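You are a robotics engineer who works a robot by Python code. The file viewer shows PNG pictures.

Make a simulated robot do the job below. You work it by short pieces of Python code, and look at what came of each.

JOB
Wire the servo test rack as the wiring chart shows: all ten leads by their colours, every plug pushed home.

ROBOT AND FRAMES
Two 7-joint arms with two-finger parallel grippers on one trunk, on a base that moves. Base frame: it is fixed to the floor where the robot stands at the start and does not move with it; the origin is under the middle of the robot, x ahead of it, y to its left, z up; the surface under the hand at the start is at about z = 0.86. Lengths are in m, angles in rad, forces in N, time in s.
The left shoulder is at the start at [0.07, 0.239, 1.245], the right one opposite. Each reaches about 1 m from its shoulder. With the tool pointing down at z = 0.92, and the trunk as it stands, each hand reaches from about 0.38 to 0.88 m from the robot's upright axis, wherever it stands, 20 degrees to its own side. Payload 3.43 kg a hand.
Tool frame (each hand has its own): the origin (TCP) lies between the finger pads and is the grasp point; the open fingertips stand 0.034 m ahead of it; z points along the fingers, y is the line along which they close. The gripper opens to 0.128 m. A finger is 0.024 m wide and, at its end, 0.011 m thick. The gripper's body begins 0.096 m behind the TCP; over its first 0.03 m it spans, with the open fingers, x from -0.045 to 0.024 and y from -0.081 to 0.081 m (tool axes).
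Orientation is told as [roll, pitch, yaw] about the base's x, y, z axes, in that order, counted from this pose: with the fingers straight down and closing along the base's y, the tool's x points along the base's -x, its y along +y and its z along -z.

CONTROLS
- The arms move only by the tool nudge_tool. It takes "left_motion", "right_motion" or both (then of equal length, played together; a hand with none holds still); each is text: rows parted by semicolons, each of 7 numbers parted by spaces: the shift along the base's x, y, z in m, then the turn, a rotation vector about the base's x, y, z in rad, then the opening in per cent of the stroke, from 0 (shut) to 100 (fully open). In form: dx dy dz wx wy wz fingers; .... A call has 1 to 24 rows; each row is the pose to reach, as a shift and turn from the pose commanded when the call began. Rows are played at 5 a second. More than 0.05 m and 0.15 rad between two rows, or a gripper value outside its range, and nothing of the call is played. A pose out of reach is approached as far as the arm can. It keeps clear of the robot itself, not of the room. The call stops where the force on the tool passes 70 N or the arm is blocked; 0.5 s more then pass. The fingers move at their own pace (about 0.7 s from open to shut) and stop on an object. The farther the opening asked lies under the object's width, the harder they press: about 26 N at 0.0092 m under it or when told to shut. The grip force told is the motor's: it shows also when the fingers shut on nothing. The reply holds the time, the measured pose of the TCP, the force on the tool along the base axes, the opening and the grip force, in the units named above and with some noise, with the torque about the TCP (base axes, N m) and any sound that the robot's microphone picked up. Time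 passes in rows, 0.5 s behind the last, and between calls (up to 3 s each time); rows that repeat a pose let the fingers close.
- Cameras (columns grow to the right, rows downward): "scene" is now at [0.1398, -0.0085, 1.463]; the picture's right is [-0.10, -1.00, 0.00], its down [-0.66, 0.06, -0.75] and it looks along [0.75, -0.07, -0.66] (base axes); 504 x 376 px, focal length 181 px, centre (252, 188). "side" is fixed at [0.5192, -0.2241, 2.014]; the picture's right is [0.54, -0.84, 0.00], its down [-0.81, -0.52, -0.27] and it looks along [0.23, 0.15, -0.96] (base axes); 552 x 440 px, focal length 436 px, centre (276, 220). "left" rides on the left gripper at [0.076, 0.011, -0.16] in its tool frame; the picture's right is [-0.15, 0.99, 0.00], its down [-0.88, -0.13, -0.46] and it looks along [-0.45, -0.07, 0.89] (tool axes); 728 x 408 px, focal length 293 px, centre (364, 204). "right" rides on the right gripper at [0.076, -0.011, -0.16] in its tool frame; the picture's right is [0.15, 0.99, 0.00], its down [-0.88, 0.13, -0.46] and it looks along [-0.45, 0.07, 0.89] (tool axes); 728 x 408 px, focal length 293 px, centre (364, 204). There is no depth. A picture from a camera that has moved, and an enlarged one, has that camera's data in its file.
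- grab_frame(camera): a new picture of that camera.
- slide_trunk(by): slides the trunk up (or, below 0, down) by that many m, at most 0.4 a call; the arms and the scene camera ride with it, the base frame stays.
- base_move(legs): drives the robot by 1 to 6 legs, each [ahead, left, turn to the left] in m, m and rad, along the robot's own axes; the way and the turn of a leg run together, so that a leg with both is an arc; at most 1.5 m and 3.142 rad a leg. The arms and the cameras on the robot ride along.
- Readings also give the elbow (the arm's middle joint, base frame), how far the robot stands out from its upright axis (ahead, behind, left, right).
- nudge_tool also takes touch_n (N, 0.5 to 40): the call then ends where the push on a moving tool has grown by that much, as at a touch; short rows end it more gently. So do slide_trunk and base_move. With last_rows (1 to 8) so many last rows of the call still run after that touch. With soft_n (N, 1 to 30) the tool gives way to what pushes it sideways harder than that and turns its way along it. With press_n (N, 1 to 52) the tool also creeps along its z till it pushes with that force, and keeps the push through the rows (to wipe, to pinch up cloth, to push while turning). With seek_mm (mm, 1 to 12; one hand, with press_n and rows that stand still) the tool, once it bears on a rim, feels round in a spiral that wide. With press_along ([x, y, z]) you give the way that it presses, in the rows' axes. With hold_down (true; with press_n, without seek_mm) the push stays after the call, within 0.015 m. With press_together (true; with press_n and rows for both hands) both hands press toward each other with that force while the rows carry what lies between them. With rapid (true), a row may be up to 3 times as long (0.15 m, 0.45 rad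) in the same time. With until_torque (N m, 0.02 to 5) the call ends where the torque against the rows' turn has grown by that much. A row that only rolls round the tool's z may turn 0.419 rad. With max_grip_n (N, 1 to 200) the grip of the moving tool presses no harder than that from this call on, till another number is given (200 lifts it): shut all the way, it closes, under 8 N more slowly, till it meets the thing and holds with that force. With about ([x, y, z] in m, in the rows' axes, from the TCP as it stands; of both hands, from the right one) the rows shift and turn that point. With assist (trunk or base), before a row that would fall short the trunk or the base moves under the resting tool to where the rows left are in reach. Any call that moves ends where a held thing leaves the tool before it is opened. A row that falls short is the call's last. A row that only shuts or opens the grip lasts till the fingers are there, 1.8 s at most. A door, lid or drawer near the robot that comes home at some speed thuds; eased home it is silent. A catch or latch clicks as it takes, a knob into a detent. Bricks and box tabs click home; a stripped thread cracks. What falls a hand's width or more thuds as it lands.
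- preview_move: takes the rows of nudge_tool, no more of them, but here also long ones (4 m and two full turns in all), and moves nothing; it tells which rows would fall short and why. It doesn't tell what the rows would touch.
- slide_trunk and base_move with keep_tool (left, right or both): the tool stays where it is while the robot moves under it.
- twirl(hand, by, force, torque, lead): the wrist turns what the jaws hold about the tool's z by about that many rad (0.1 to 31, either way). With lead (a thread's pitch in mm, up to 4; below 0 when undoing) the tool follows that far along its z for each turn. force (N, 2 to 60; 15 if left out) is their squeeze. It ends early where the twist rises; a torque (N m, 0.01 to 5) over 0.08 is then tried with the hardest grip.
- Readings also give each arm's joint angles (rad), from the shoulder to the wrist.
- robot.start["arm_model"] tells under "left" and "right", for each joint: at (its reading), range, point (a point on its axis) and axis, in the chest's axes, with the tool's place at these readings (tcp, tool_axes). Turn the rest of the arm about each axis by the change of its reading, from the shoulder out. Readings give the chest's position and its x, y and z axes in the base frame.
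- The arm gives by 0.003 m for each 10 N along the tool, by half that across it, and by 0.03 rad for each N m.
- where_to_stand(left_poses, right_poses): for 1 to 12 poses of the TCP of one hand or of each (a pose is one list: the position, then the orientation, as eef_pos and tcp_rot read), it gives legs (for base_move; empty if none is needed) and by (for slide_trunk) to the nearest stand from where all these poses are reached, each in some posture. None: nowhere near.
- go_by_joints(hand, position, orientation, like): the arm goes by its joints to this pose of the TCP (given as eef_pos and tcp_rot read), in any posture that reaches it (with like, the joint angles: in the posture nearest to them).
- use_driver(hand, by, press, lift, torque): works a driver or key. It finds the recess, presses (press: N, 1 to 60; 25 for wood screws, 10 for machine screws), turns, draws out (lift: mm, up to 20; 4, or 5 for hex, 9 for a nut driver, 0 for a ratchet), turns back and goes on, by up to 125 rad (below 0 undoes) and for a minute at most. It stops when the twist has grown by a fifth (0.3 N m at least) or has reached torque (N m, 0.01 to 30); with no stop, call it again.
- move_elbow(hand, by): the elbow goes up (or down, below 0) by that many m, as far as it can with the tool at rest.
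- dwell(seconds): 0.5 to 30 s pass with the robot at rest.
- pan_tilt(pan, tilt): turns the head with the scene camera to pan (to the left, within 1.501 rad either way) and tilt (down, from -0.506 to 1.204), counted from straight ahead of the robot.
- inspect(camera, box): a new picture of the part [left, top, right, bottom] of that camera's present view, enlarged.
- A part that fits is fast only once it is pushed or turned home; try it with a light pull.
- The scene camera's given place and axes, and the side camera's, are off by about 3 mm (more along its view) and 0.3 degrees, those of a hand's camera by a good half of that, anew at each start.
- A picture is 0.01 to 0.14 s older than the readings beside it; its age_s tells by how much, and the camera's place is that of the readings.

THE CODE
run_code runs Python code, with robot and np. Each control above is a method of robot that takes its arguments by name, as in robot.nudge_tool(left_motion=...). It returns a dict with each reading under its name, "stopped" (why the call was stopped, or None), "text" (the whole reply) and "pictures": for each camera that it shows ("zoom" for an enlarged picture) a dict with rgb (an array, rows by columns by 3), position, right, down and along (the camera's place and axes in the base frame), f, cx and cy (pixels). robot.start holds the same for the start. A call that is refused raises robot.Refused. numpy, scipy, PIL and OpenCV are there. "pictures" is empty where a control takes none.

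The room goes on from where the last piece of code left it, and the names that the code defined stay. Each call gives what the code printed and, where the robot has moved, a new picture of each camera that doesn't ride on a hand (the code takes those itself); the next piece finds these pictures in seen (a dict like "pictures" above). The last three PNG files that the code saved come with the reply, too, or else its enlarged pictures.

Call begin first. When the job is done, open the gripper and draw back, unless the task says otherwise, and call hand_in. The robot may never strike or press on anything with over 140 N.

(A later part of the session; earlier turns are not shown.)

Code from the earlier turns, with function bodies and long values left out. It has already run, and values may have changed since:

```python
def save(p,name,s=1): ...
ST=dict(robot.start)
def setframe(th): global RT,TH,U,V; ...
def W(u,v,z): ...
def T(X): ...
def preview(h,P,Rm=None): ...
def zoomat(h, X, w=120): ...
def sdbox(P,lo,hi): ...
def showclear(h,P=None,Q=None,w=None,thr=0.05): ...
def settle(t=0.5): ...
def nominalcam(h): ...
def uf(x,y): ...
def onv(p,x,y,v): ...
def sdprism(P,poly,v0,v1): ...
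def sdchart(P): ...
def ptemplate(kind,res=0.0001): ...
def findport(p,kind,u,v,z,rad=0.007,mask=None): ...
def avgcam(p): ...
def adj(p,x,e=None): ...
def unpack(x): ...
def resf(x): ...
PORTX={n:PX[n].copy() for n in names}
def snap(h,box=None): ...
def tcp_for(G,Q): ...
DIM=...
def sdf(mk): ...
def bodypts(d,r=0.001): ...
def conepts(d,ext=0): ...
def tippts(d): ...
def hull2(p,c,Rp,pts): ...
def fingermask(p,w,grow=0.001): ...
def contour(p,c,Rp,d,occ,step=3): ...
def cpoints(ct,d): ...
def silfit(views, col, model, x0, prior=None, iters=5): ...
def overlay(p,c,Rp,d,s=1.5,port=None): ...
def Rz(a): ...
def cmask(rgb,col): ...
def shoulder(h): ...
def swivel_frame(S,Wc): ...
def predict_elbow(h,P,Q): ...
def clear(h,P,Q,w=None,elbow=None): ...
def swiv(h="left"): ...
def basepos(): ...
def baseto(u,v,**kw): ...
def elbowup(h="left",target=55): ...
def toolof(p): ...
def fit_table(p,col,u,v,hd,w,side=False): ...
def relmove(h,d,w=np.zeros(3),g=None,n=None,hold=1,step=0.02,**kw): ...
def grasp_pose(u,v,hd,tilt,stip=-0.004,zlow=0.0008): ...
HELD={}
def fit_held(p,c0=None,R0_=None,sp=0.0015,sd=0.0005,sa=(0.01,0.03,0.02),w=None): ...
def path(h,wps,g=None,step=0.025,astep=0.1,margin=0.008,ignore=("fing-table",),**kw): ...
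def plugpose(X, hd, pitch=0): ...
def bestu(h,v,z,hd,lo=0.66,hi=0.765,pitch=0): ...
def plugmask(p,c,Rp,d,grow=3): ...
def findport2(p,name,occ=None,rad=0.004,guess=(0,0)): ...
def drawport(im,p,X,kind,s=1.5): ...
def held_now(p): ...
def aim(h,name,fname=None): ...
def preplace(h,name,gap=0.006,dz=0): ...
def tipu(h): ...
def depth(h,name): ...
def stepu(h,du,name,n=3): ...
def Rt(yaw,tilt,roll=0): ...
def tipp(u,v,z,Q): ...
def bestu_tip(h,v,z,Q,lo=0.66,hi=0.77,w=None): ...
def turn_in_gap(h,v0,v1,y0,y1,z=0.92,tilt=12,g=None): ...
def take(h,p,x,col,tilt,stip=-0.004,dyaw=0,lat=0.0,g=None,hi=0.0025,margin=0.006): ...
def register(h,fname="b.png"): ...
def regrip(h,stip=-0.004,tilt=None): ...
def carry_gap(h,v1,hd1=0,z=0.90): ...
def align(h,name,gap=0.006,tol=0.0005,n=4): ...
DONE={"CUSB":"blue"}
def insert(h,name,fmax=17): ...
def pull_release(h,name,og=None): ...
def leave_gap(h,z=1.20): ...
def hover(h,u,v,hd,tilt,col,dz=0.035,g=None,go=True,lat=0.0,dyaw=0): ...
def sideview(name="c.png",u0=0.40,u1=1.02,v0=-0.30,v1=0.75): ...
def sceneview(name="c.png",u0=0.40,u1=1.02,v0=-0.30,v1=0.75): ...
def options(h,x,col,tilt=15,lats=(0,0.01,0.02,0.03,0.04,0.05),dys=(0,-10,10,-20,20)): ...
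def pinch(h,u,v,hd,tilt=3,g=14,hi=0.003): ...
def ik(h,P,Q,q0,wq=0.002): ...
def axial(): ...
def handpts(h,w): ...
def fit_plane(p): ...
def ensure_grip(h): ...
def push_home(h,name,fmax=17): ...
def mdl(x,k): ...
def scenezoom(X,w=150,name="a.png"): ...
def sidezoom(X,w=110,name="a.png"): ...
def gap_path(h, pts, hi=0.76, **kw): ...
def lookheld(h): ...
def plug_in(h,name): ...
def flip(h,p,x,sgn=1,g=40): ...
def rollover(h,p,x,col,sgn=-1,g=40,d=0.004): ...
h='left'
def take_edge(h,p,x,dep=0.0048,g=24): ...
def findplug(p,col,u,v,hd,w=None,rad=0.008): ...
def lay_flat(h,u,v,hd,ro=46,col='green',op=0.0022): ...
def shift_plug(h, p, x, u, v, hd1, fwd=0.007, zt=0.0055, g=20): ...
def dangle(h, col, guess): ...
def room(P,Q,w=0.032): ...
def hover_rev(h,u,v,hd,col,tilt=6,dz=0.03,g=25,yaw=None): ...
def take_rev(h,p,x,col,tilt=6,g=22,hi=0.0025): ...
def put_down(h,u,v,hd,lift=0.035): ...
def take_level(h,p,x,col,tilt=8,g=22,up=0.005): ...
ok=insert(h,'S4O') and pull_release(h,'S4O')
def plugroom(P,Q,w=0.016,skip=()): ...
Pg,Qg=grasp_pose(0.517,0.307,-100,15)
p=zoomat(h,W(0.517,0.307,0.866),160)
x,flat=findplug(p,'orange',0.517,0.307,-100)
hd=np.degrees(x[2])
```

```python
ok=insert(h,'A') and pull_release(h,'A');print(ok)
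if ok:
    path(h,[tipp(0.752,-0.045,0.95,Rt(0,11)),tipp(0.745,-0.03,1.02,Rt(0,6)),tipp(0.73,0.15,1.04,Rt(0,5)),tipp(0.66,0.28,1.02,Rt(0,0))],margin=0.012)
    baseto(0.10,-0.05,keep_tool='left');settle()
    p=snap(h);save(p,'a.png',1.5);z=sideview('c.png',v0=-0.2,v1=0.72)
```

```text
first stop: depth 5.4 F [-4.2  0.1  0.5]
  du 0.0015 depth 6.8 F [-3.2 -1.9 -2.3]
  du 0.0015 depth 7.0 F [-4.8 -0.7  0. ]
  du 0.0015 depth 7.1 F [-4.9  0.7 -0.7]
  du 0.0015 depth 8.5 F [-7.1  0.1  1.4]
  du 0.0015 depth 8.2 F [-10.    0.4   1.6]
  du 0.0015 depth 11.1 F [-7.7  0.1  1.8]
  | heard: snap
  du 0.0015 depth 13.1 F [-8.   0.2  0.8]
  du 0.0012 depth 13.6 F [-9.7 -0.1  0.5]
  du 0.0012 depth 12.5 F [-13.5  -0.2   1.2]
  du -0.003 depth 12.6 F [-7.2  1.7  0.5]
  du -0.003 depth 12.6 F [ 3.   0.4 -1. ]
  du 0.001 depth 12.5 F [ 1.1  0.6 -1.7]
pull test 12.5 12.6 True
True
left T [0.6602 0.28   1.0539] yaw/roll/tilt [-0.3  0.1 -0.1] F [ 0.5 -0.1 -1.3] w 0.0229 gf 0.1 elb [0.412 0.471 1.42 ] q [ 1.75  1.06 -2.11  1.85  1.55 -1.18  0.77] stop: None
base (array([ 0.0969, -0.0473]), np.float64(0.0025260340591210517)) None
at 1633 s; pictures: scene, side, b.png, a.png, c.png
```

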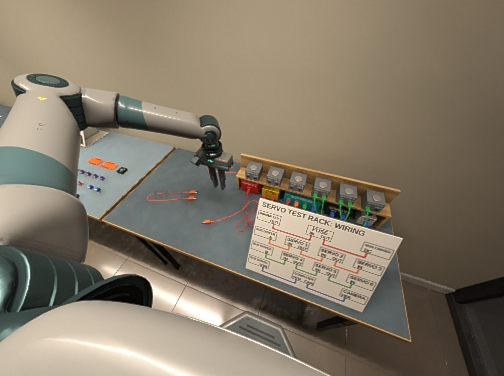

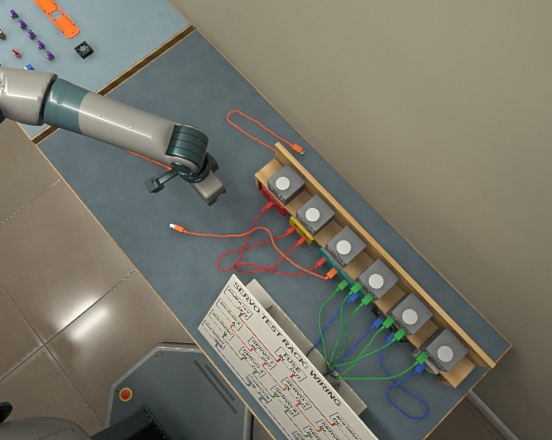

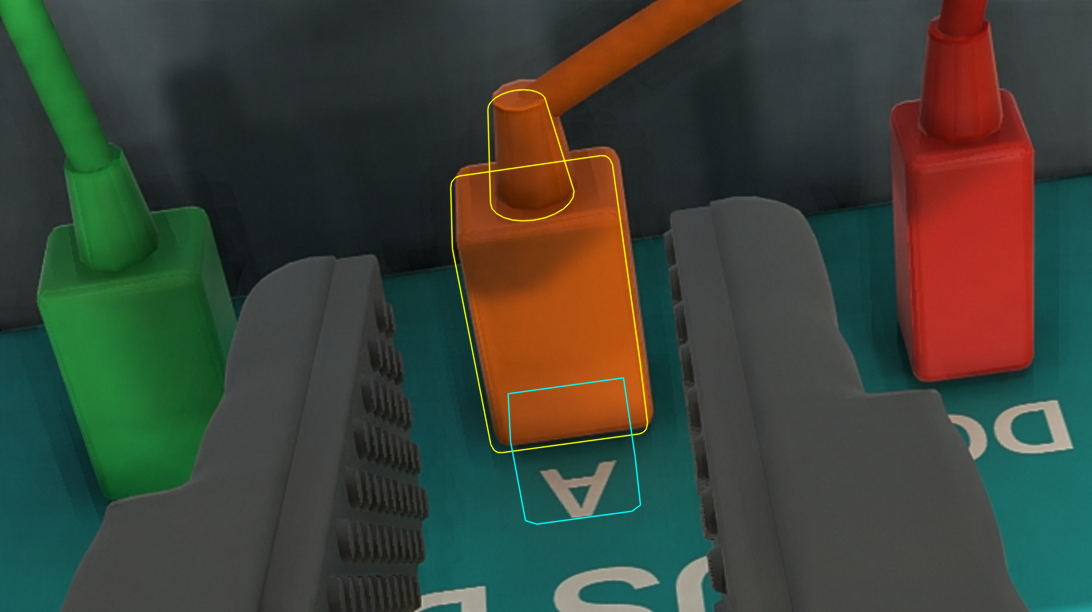

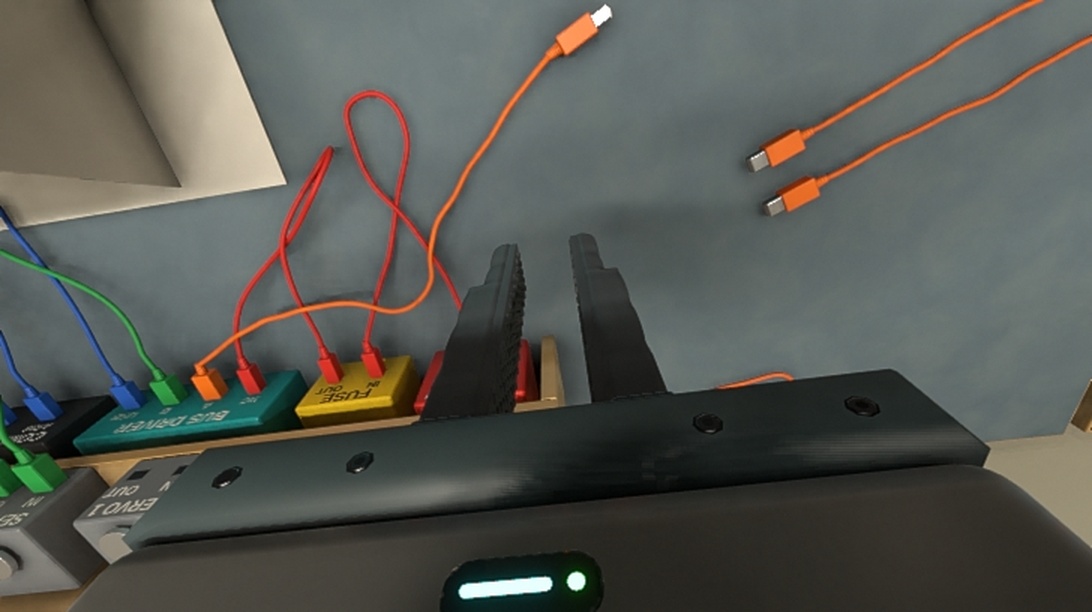

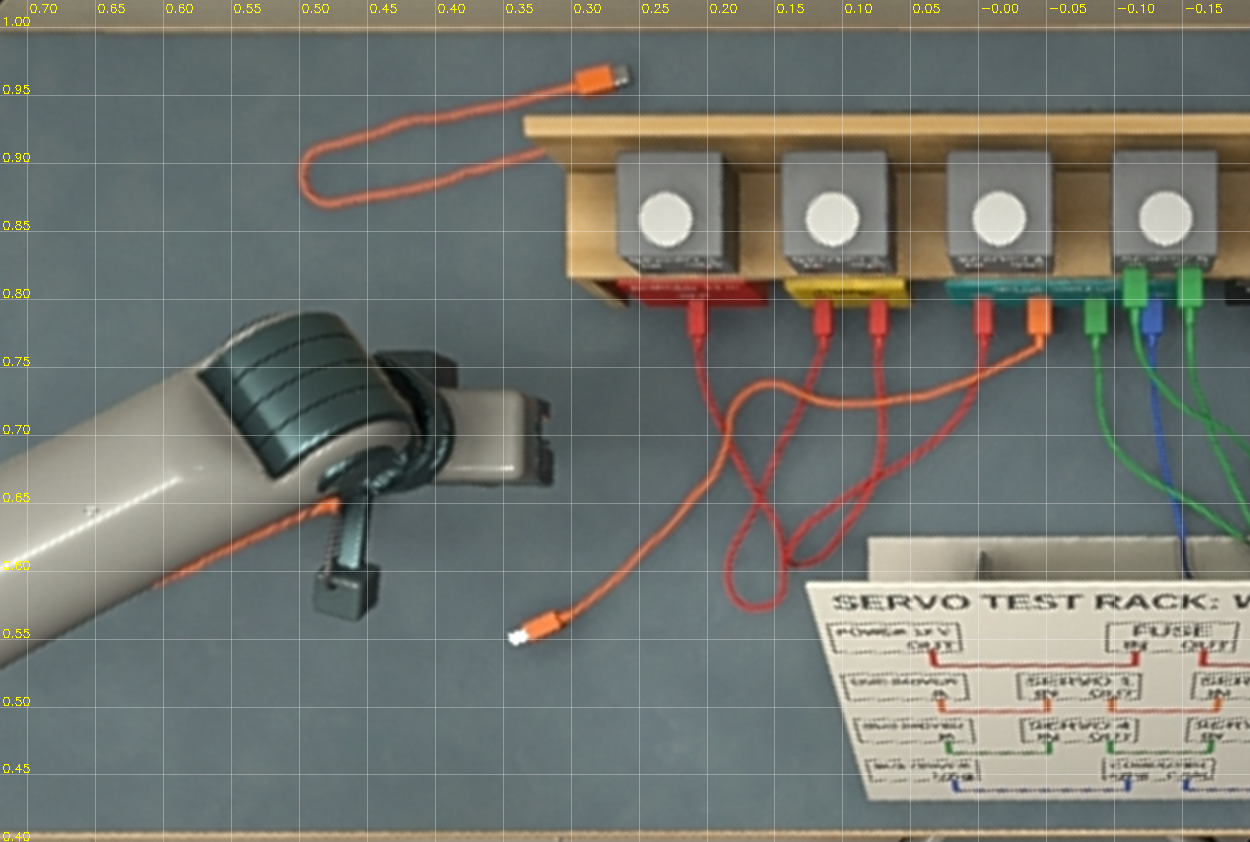

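```python
path(h,[tipp(0.57,0.32,0.95,Rt(-63,5))],g=22,margin=0.012)
p,x,flat=hover_rev(h,0.56,0.315,117,'orange',tilt=0,dz=0.035,g=22);print(flat)
if not flat:
    xr=np.r_[x[:2],x[2]-np.pi]
    take_edge(h,p,xr,dep=0.0034,g=20);assert ST[h+"_gripper_width"]>0.010
    tl=x[:2]-0.024*np.array([np.cos(x[2]),np.sin(x[2])]);c=tl+0.023*np.array([np.cos(np.radians(100)),np.sin(np.radians(100))])
    t,lean=lay_flat(h,c[0]+0.004,c[1],-80)
    path(h,[tipp(t[0]-0.002,t[1],0.905,Rt(-80,5))],g=25);settle()
    p=zoomat(h,W(t[0]-0.002,t[1],0.868),170);x,flat=findplug(p,'orange',t[0]-0.002,t[1],100)
```

```text
left T [0.5663 0.3226 0.9844] yaw/roll/tilt [-62.8  -0.2   5. ] F [ 0.5  0.2 -0.5] w 0.0278 gf 0.1 elb [0.373 0.569 1.387] q [ 1.63  1.14 -2.18  2.08  1.31 -0.99 -0.11] stop: None
left T [0.5618 0.3137 0.9305] yaw/roll/tilt [-62.8   0.3   0.1] F [ 0.5  0.  -0.5] w 0.0278 gf 0.2 elb [0.404 0.549 1.354] q [ 1.49  1.04 -2.16  2.02  1.2  -1.   -0.  ] stop: None
flat [0.5612 0.3145] 112.1 q 0.3
side [0.5599 0.3152] 115.0 q 0.74
False
dz 0.0005 None
left T [0.5601 0.3161 0.9071] yaw/roll/tilt [-65.1   0.1  -0. ] F [-0.1  0.1 -0.3] w 0.0121 gf 25.5 elb [0.409 0.543 1.344] q [ 1.44  1.03 -2.16  1.98  1.17 -0.97 -0.03] stop: None
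left T [0.5456 0.3104 0.9046] yaw/roll/tilt [-79.8  46.1   0.1] F [-1.1 -0.4  0.7] w 0.0121 gf 25.8 elb [0.344 0.56  1.262] q [ 0.98  1.1  -2.09  2.24 -0.26 -1.29  0.47] stop: None
  | stopped in row 8 (left hand): the force on the tool changed by as much as was asked; the commanded pose now lies on the row's line, as far along as the tool got
tip [0.5685 0.3171 0.8734] True finger alone would touch at 0.8716
left T [0.5172 0.3078 0.9276] yaw/roll/tilt [-80.   46.   -0.1] F [ 0.5 -0.5  0.4] w 0.0144 gf 0.1 elb [0.324 0.566 1.265] q [ 0.94  1.13 -2.07  2.34 -0.28 -1.36  0.43] stop: None
left T [0.5668 0.3194 0.9381] yaw/roll/tilt [-79.9  -0.2   4.9] F [-0.5  0.4  0.2] w 0.0317 gf 0.2 elb [0.381 0.563 1.357] q [ 1.47  1.1  -2.11  1.99  1.28 -0.95 -0.42] stop: None
flat [0.5613 0.3084] 117.8 q 0.8
side [0.5628 0.3091] 115.8 q 0.33
at 1655 s; pictures: scene, side, a.png
```

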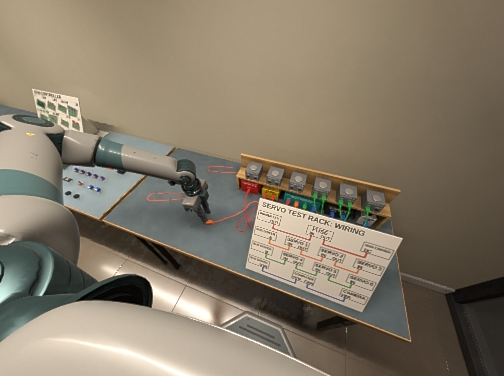

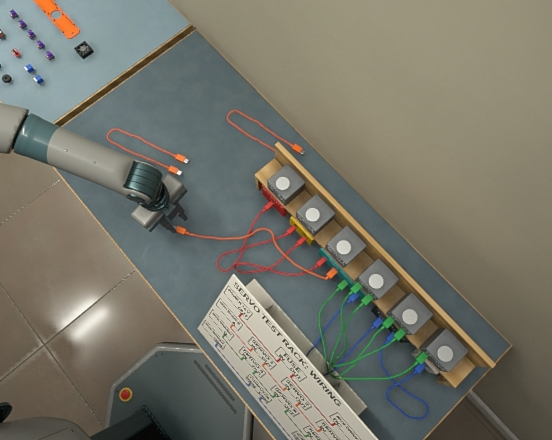

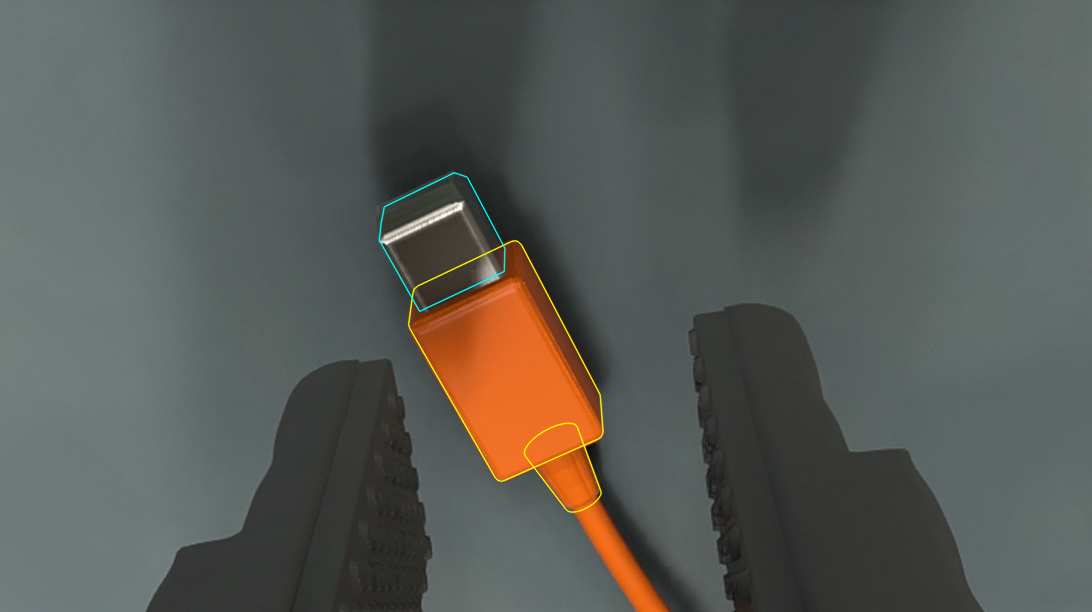

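```python
path(h,[tipp(0.565,0.31,0.94,Rt(-80,5))])
baseto(0.07,-0.16,keep_tool='left');elbowup()
path(h,[tipp(0.565,0.305,0.94,Rt(10,5)),tipp(0.565,0.305,0.93,Rt(105,8))],g=25,margin=0.012)
Pg,Qg=grasp_pose(x[0],x[1],118,8);print(room(Pg,Qg));preview(h,Pg,Qg)
path(h,[(Pg+[0,0,0.035],Qg)],g=25,margin=0.008);settle()
p=zoomat(h,W(x[0],x[1],0.866),160);x,flat=findplug(p,'orange',x[0],x[1],118);assert flat
take_level(h,p,x,'orange');print(axial())
```

```text
left T [0.5649 0.3125 0.9754] yaw/roll/tilt [-79.9  -0.1   4.9] F [-1.  -0.2  0.2] w 0.0317 gf 0.1 elb [0.377 0.563 1.374] q [ 1.54  1.13 -2.11  2.06  1.31 -1.01 -0.4 ] stop: None
base (array([ 0.0678, -0.1618]), np.float64(0.0025260340591210517)) None
swivel 56.4 [ 1.82  1.16 -2.48  1.82  1.58 -0.83 -0.81]
left T [0.5651 0.3001 0.9631] yaw/roll/tilt [104.9   0.4   8.1] F [ 0.6 -0.6  0.1] w 0.0317 gf 0.1 elb [0.348 0.452 1.375] q [ 1.52  1.12 -2.1   1.86  1.3  -1.16  2.66] stop: None
(0.099, 'cam-chart')
every row is in reach
left T [0.5654 0.3011 0.9302] yaw/roll/tilt [118.2  -0.3   8.1] F [-0.  -0.7  0.2] w 0.0317 gf 0.1 elb [0.357 0.443 1.359] q [ 1.44  1.09 -2.08  1.79  1.3  -1.12  2.88] stop: None
flat [0.5619 0.3081] 117.0 q 0.98
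side [0.5617 0.3059] 120.1 q 0.38
at 5.4 None
left T [0.5667 0.3006 0.902 ] yaw/roll/tilt [116.9   0.    8. ] F [ 1.2 -0.7 -0.3] w 0.0158 gf 3.2 elb [0.366 0.437 1.345] q [ 1.38  1.06 -2.08  1.74  1.28 -1.07  2.85] stop: None
  dz 5.5 F 2.9
  dz 3.4 F 3.4
  dz 3.2 F 3.8
  dz -0.1 F 4.3
left T [0.5665 0.3007 0.896 ] yaw/roll/tilt [116.7   0.    8.1] F [0.2 0.3 4.3] w 0.0145 gf 26.0 elb [0.369 0.435 1.338] q [ 1.37  1.05 -2.07  1.73  1.27 -1.06  2.85] stop: None
along its axis mm [-1.11  0.14] q 0.95
in hand: shift mm (plug axes) [ 0.04  0.27 -0.06] turn deg [-0.   0.1  0.3] q 0.98
0.002887392148150984
at 1681 s; pictures: scene, side, a.png, b.png
```

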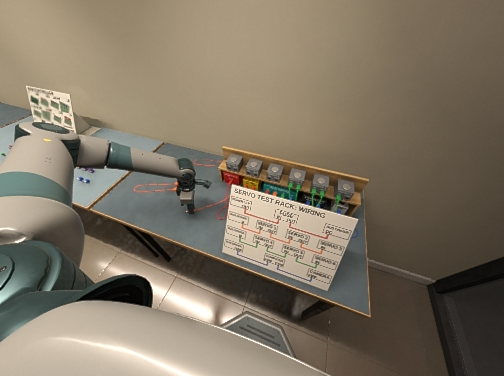

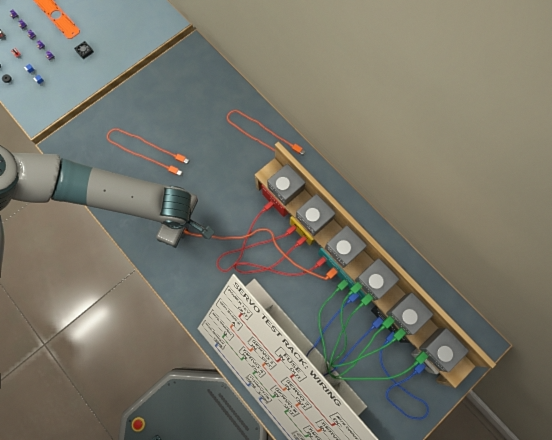

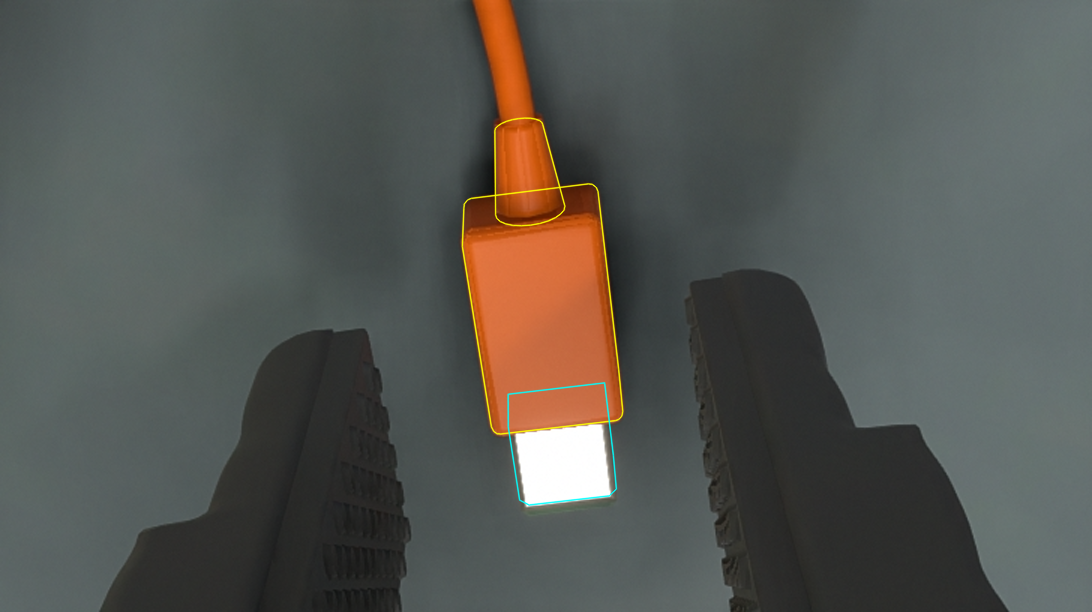

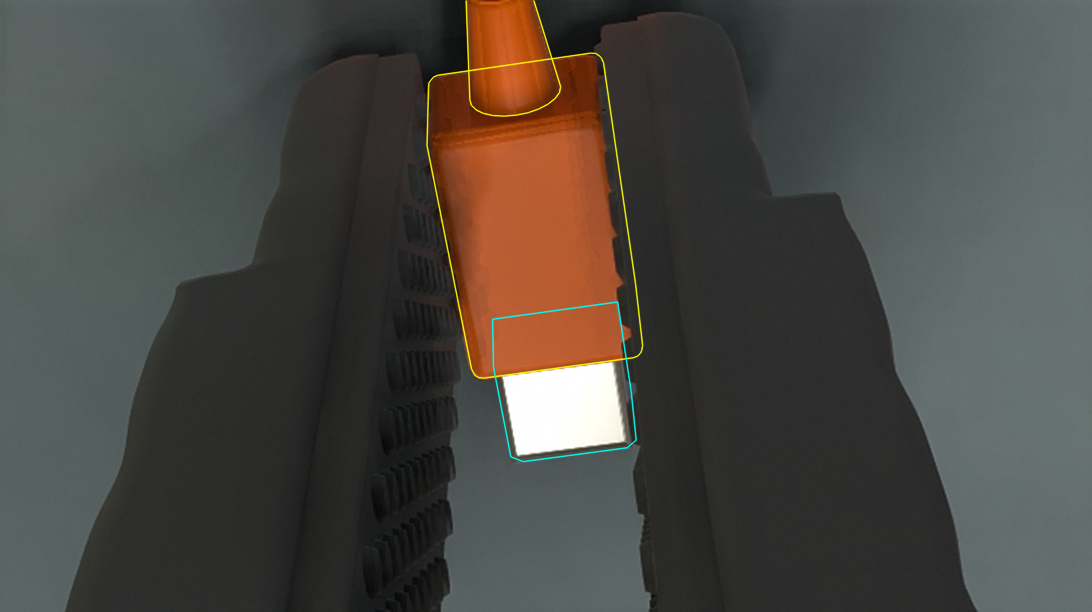

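```python
path(h,[plugpose((0.57,0.295,0.92),108),plugpose((0.62,0.24,1.05),65),plugpose((0.68,0.13,1.16),20),plugpose((0.71,0.02,1.17),0)],margin=0.012,step=0.018)
baseto(0.11,-0.08,keep_tool='left');elbowup()
path(h,[plugpose((0.735,-0.005,1.08),0),plugpose((0.755,-0.008,1.02),0)],margin=0.012,step=0.012)
path(h,[preplace(h,'S1I',0.009)],step=0.01);showclear(h,thr=0.04)
e=align(h,'S1I',gap=0.008,tol=0.0007)
save(snap(h),'c.png',1.5)
```

```text
left T [0.702  0.0218 1.1988] yaw/roll/tilt [-0.1 -0.1  7.8] F [-0.1 -0.3  0. ] w 0.0146 gf 26.2 elb [0.493 0.311 1.483] q [ 1.82  0.64 -1.84  1.81  1.61 -1.35  1.14] stop: None
base (array([ 0.113 , -0.0791]), np.float64(0.0035260340591210526)) None
swivel 54.5 [ 2.09  0.39 -2.2   1.9   1.79 -1.02  1.33]
left T [ 0.7482 -0.0067  1.049 ] yaw/roll/tilt [-0.3  0.   8.2] F [-0.2 -0.3 -0.2] w 0.0145 gf 26.1 elb [0.595 0.259 1.463] q [ 1.75  0.3  -2.18  1.68  1.54 -0.97  1.37] stop: None
left T [ 0.7515 -0.0075  1.0142] yaw/roll/tilt [0.3 0.2 7.9] F [ 0.2  0.5 -0.2] w 0.0145 gf 26.1 elb [0.602 0.252 1.433] q [ 1.69  0.28 -2.19  1.62  1.5  -0.95  1.37] stop: None
  clear: {'fing-rack': 0.025}
in hand: shift mm (plug axes) [0.15 0.35 0.04] turn deg [-0.   0.5  0.4] q 1.0
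S1I port-tip mm [10.3  -1.18 -1.08] seen vs map [0.4 0.7] score 34 yaw/pitch/roll [0.5 0.5 0.1]
in hand: shift mm (plug axes) [0.13 0.29 0.04] turn deg [-0.1  0.2  0.2] q 1.0
S1I port-tip mm [ 7.74  0.22 -0.23] seen vs map [-0.6 -0.4] score 29 yaw/pitch/roll [0.3 0.2 0.1]
at 1699 s; pictures: scene, side, a.png, c.png
```

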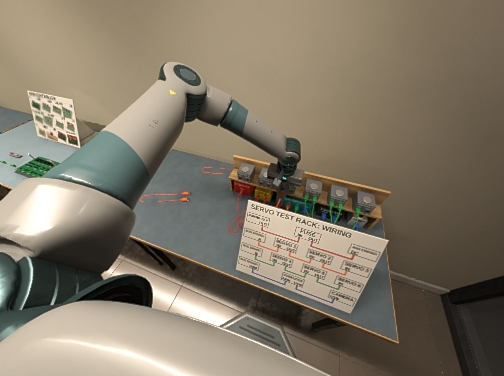

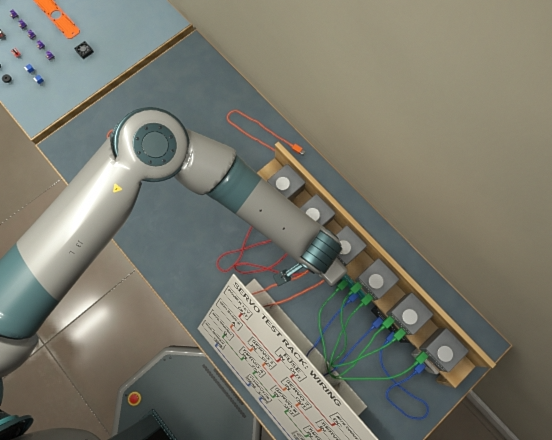

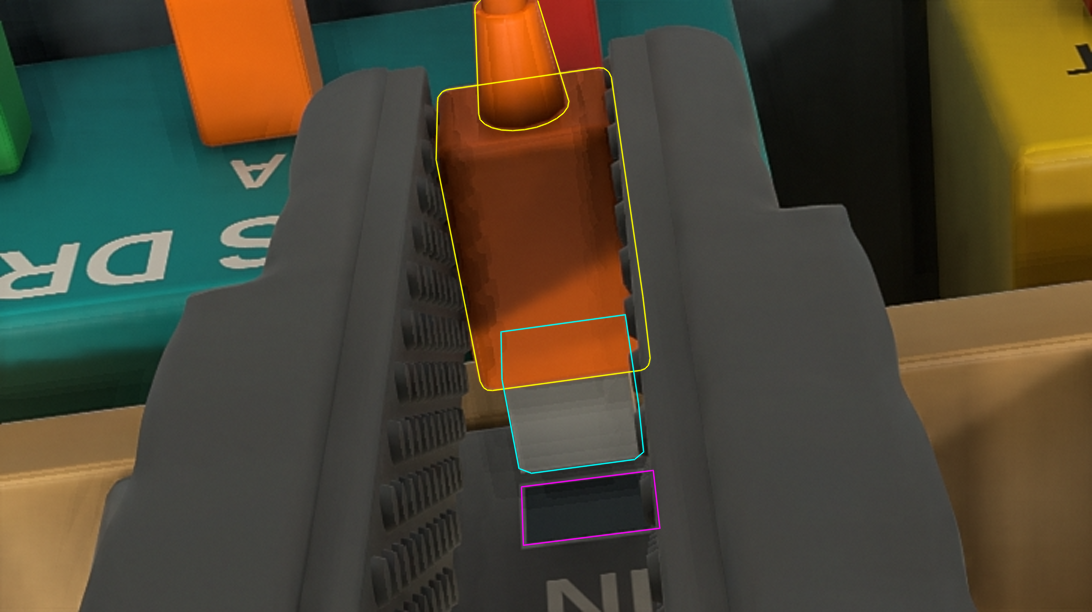

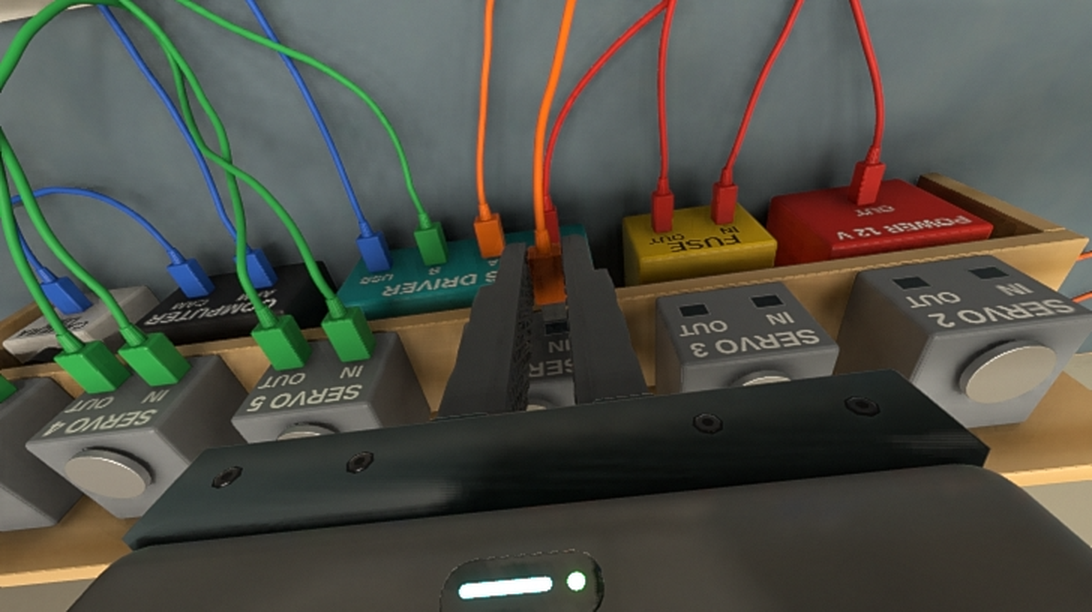

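```python
ok=insert(h,'S1I') and pull_release(h,'S1I');print(ok)
if ok:
    path(h,[tipp(0.745,-0.008,1.07,Rt(0,8)),tipp(0.73,0.05,1.11,Rt(0,3))],margin=0.012);settle()
    save(snap(h),'a.png',1.5)
    baseto(0.10,0.03,keep_tool='left')
    path(h,[tipp(0.71,0.3,1.08,Rt(0,5)),tipp(0.69,0.48,0.96,Rt(-72,8))],g=22,margin=0.012);settle()
    save(snap(h),'c.png',1.5)
```

```text
| stopped in row 8 (left hand): the force on the tool changed by as much as was asked; the commanded pose now lies on the row's line, as far along as the tool got
first stop: depth 1.2 F [0.  0.  2.5]
  du 0.0015 depth 1.0 F [-0.7  0.5  2.9]
  du 0.0015 depth 1.1 F [-2.5  0.3  3.3]
  du 0.0015 depth 2.8 F [-3.1  0.1  3. ]
  du 0.0015 depth 3.0 F [-4.8  1.7  2. ]
  du 0.0015 depth 4.6 F [-4.   0.7  3.3]
  du 0.0015 depth 5.1 F [-6.1  1.9  4.2]
  du 0.0015 depth 5.7 F [-8.   0.8  3.9]
  du 0.0015 depth 6.2 F [-8.9  1.5  4.6]
  du 0.0015 depth 8.6 F [-11.6   2.4   5.3]
  | heard: snap
  du 0.0015 depth 10.2 F [-7.6  1.7  4.9]
  du 0.0012 depth 11.0 F [-7.6  1.3  4.8]
  du 0.0012 depth 11.3 F [-9.6  0.3  4.7]
  du 0.0012 depth 11.4 F [-11.7   1.9   5.3]
  du -0.003 depth 11.5 F [-8.2  1.8  4.8]
  du -0.003 depth 11.4 F [-1.8  1.5  2.2]
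  du -0.0012 depth 11.4 F [0.4 2.  2.3]
  du -0.0012 depth 11.3 F [3.1 1.2 2.4]
  du 0.001 depth 11.3 F [4.3 0.3 2.9]
pull test 11.4 11.3 True
True
left T [0.7281 0.049  1.1437] yaw/roll/tilt [-0.1  0.   3.4] F [ 0.3 -0.7 -0.7] w 0.0228 gf 0.0 elb [0.563 0.327 1.51 ] q [ 1.88  0.47 -2.09  1.77  1.72 -1.13  1.21] stop: None
base (array([0.0995, 0.0296]), np.float64(0.0015260340591210508)) None
left T [0.6888 0.4845 0.9928] yaw/roll/tilt [-71.9   0.3   8.1] F [-0.1 -0.2 -1. ] w 0.0279 gf 0.1 elb [0.403 0.628 1.395] q [ 1.62  1.06 -2.14  1.58  1.71 -0.94 -0.81] stop: None
at 1729 s; pictures: scene, side, b.png, a.png, c.png
```

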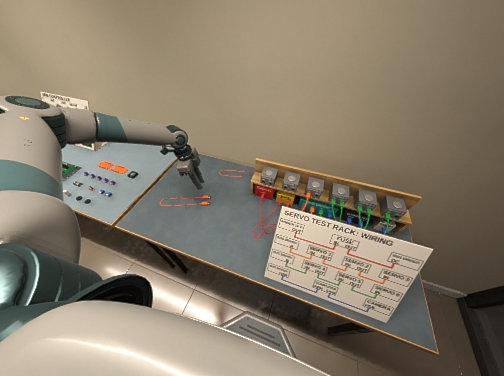

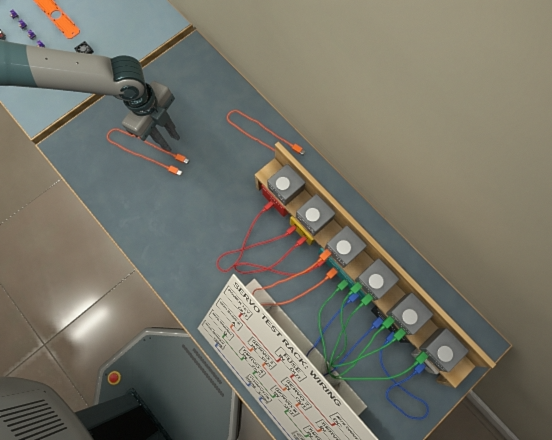

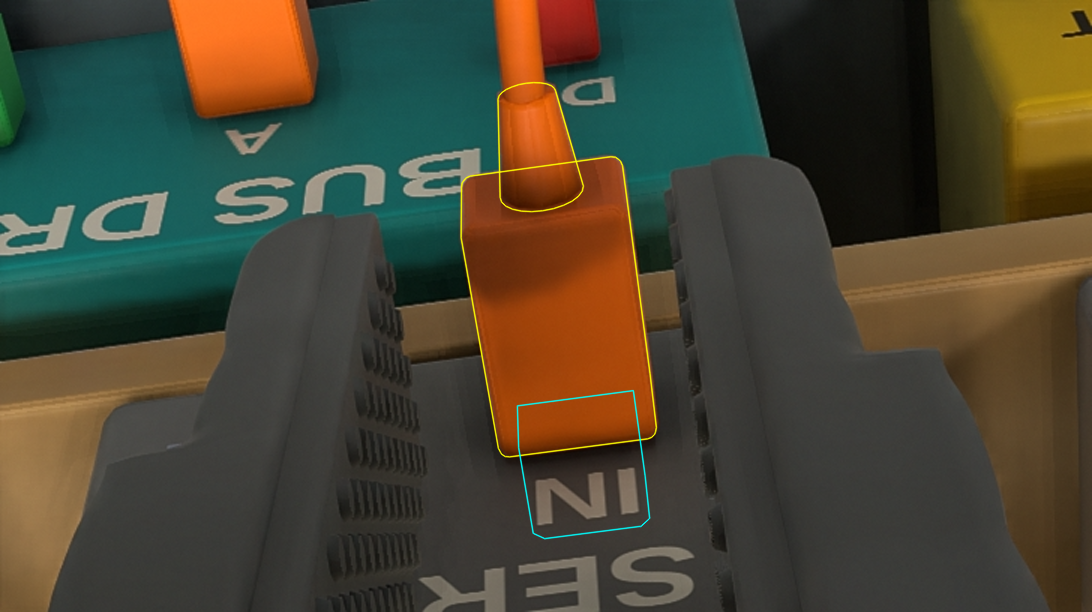

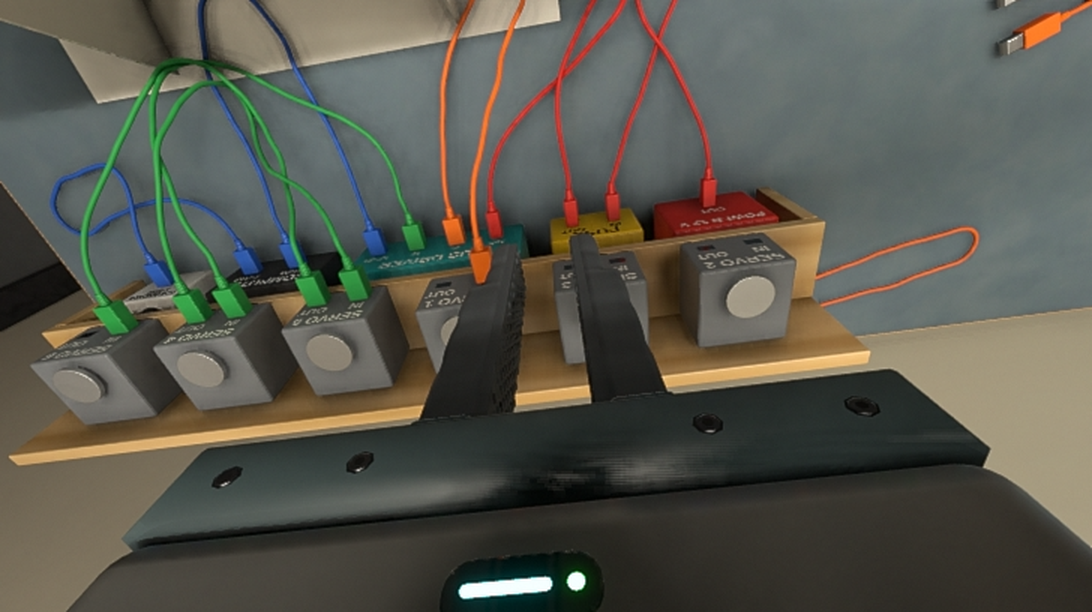

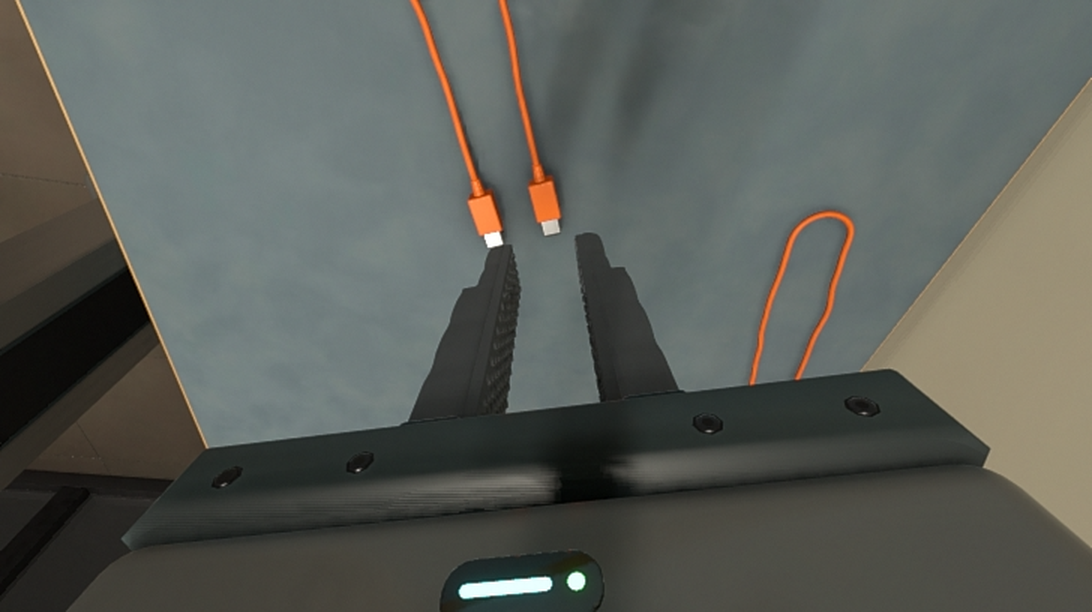

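```python
Pg,Qg=grasp_pose(0.69,0.475,-70,8);path(h,[(Pg+[0,0,0.033],Qg)],g=22,margin=0.008);settle()
p=zoomat(h,W(0.69,0.475,0.866),130);x,flat=findplug(p,'orange',0.69,0.475,-70);assert flat
take_level(h,p,x,'orange',g=20);print(axial());assert 0.0018<axial()<0.007 and HELD['q']>0.6
hd=np.degrees(x[2])
path(h,[plugpose((x[0],x[1],0.90),hd),plugpose((0.72,0.38,0.98),-50),plugpose((0.73,0.25,1.04),-15),plugpose((0.735,0.15,1.05),0)],margin=0.012,step=0.015)
baseto(0.11,-0.11,keep_tool='left');elbowup()
path(h,[plugpose((0.74,-0.03,1.04),0),plugpose((0.755,-0.046,1.02),0)],margin=0.012,step=0.012)
settle();save(snap(h),'b.png',1.5)
path(h,[preplace(h,'S1O',0.009)],step=0.01);showclear(h,thr=0.04)
e=align(h,'S1O',gap=0.008,tol=0.0007)
save(snap(h),'c.png',1.5)
```

```text
left T [0.6851 0.4823 0.9281] yaw/roll/tilt [-70.1  -0.3   8. ] F [-0.8  0.2 -0.5] w 0.0279 gf 0.1 elb [0.421 0.61  1.366] q [ 1.5   1.   -2.17  1.49  1.72 -0.81 -0.81] stop: None
flat [0.692  0.4754] -67.7 q 1.0
side [0.6925 0.4775] -64.8 q 0.37
at 4.9 None
left T [0.6895 0.4837 0.9004] yaw/roll/tilt [-67.7   0.3   7.9] F [-0.4  0.1 -0.1] w 0.0159 gf 2.1 elb [0.43  0.605 1.351] q [ 1.44  0.97 -2.16  1.44  1.71 -0.76 -0.78] stop: None
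  dz 4.0 F 2.1
  dz 4.4 F 2.8
  dz 1.6 F 3.7
  dz -2.1 F 2.9
left T [0.6891 0.485  0.8959] yaw/roll/tilt [-67.7   0.2   7.9] F [ 0.5 -0.3  0.4] w 0.015 gf 24.3 elb [0.431 0.605 1.349] q [ 1.43  0.96 -2.16  1.43  1.71 -0.76 -0.78] stop: None
along its axis mm [-0.62  0.12] q 0.87
in hand: shift mm (plug axes) [-0.08  0.16  0.07] turn deg [-0.  -0.5  0.1] q 0.88
0.003384775710551254
left T [0.7261 0.1494 1.0814] yaw/roll/tilt [-0.1  0.3  7.6] F [ 0.8  0.  -0.4] w 0.015 gf 23.7 elb [0.563 0.431 1.455] q [ 1.75  0.45 -2.07  1.76  1.52 -1.09  1.31] stop: None
base (array([ 0.1107, -0.1117]), np.float64(0.005526034059121054)) None
swivel 54.3 [ 1.94  0.65 -2.38  1.84  1.59 -0.88  1.11]
left T [ 0.7475 -0.0463  1.0508] yaw/roll/tilt [-0.  -0.5  8.1] F [ 0.2 -1.2 -1.4] w 0.015 gf 24.4 elb [0.594 0.234 1.44 ] q [ 1.69  0.32 -2.09  1.66  1.5  -1.04  1.36] stop: None
left T [ 0.7511 -0.0411  1.0109] yaw/roll/tilt [-0.   0.3  7.8] F [0.4 0.1 0.5] w 0.015 gf 24.4 elb [0.597 0.23  1.415] q [ 1.63  0.3  -2.11  1.6   1.46 -1.02  1.35] stop: None
  clear: {'fing-rack': 0.025}
in hand: shift mm (plug axes) [ 0.02  1.22 -0.01] turn deg [-0.1 -0.3 -0.3] q 0.58
S1O port-tip mm [10.21 -2.92  0.32] seen vs map [ 0.2 -0.2] score 37 yaw/pitch/roll [-0.4  0.4  0.3]
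in hand: shift mm (plug axes) [-0.01 -0.4   0.06] turn deg [ 0.  -0.   0.5] q 0.53
S1O port-tip mm [7.95 1.41 0.66] seen vs map [-0.6  0.6] score 27 yaw/pitch/roll [0.4 0.5 0.3]
in hand: shift mm (plug axes) [-0.03 -0.98  0.1 ] turn deg [0.  0.  0.7] q 0.51
S1O port-tip mm [7.31 0.46 0.94] seen vs map [-0.3  0.6] score 30 yaw/pitch/roll [0.2 0.  0.1]
in hand: shift mm (plug axes) [-0.03 -1.18  0.11] turn deg [0.  0.1 0.8] q 0.46
S1O port-tip mm [ 8.76 -0.11 -1.26] seen vs map [-0.3  0.6] score 35 yaw/pitch/roll [0.3 0.2 0.1]
at 1764 s; pictures: scene, side, b.png, a.png, c.png
```

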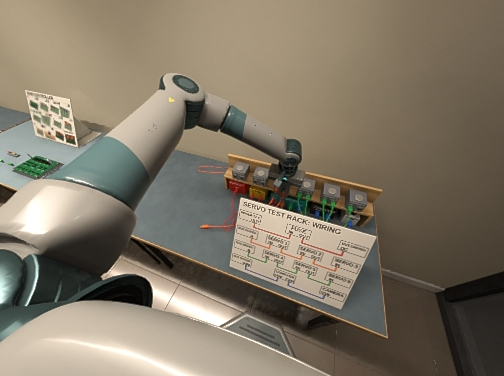

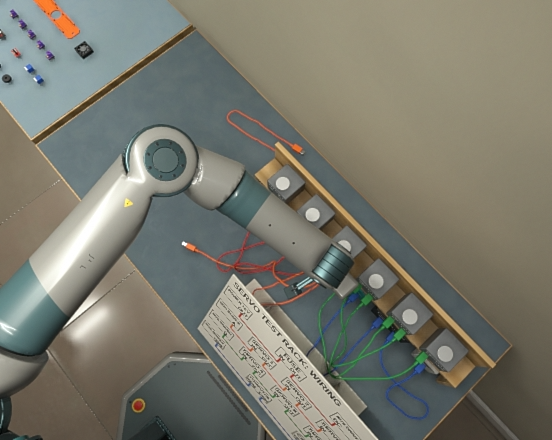

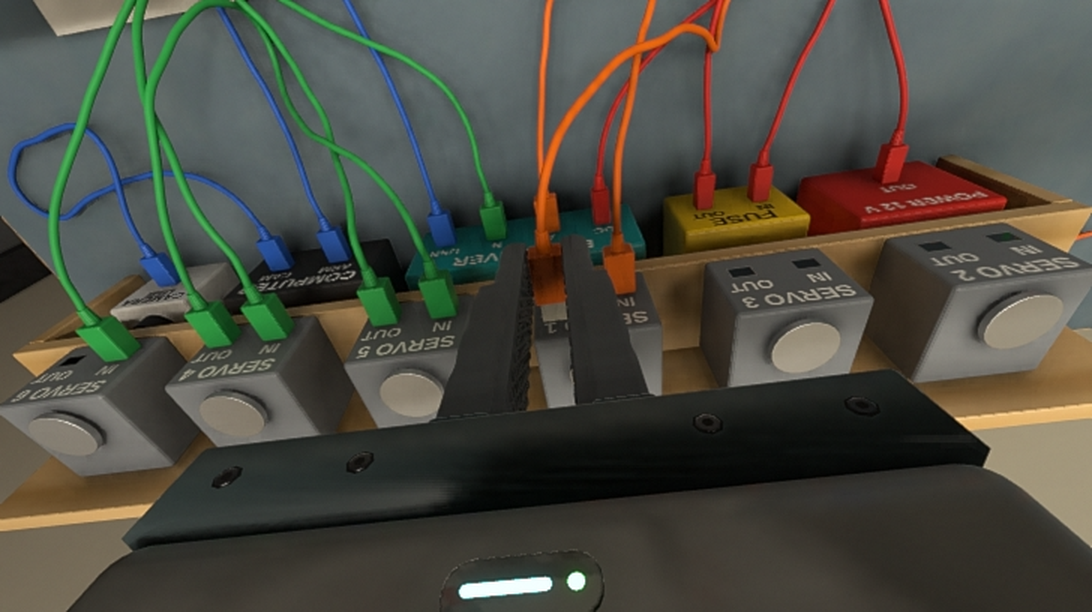

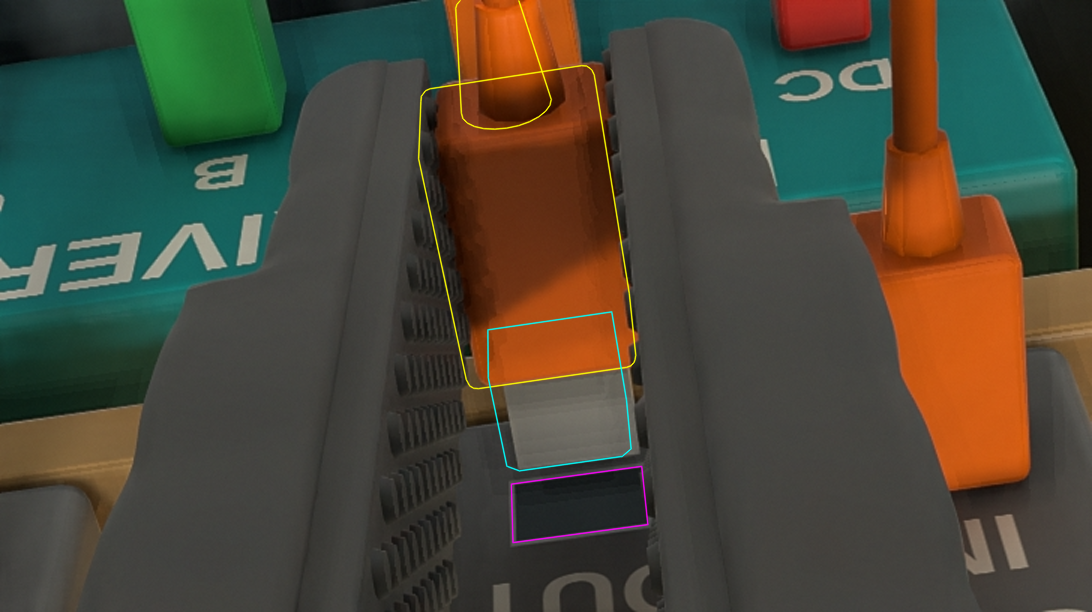

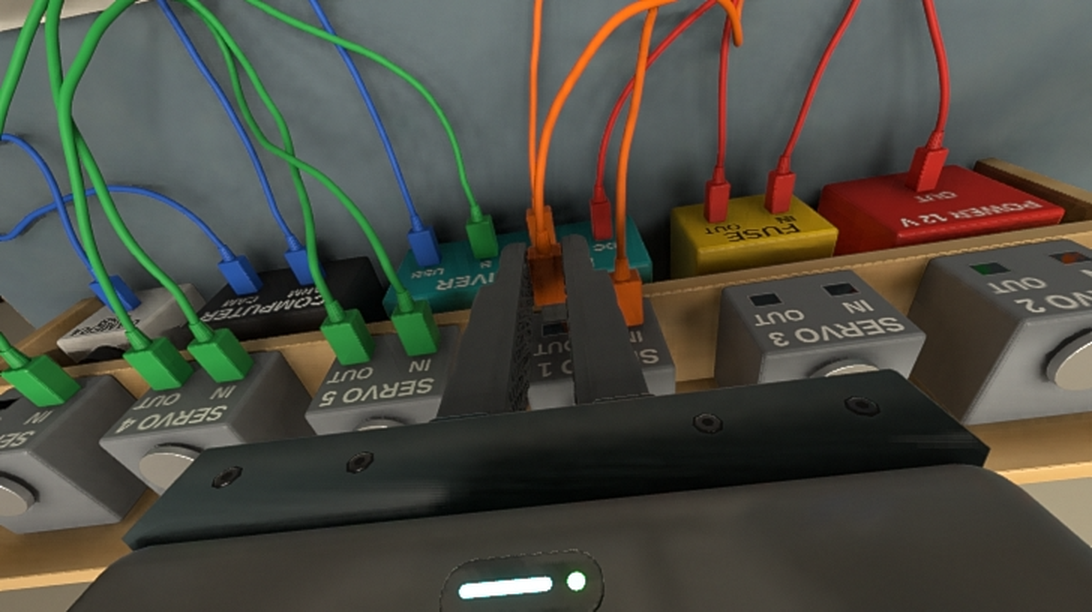

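```python
_held_now=held_now
def held_now(p):
    cc,RR,M=_held_now(p)
    if np.linalg.norm((cc-HELD["c"])[1])>0.0004 or FIXREF:
        Pc,Qc=toolof(p);c0,R0_=HELD["ref"];print("  using the pose from the grasp");return HELD["c"],HELD["R"],(Pc+Qc@c0,Qc@R0_,DIM[HELD["col"]])
    return cc,RR,M
FIXREF=True
e=align(h,'S1O',gap=0.008,tol=0.0006)
```

```text
in hand: shift mm (plug axes) [-0.03 -1.22  0.12] turn deg [0.  0.1 0.7] q 0.47
  using the pose from the grasp
S1O port-tip mm [ 7.39 -0.92  0.39] seen vs map [0.5 0.4] score 31 yaw/pitch/roll [-0.6 -0.4  0.1]
in hand: shift mm (plug axes) [-0.01 -0.94  0.09] turn deg [0.  0.2 0.7] q 0.53
  using the pose from the grasp
S1O port-tip mm [ 8.61 -0.55 -0.62] seen vs map [ 0.1 -0.9] score 30 yaw/pitch/roll [ 0.1  0.1 -0.1]
at 1766 s; pictures: scene, side, a.png
```

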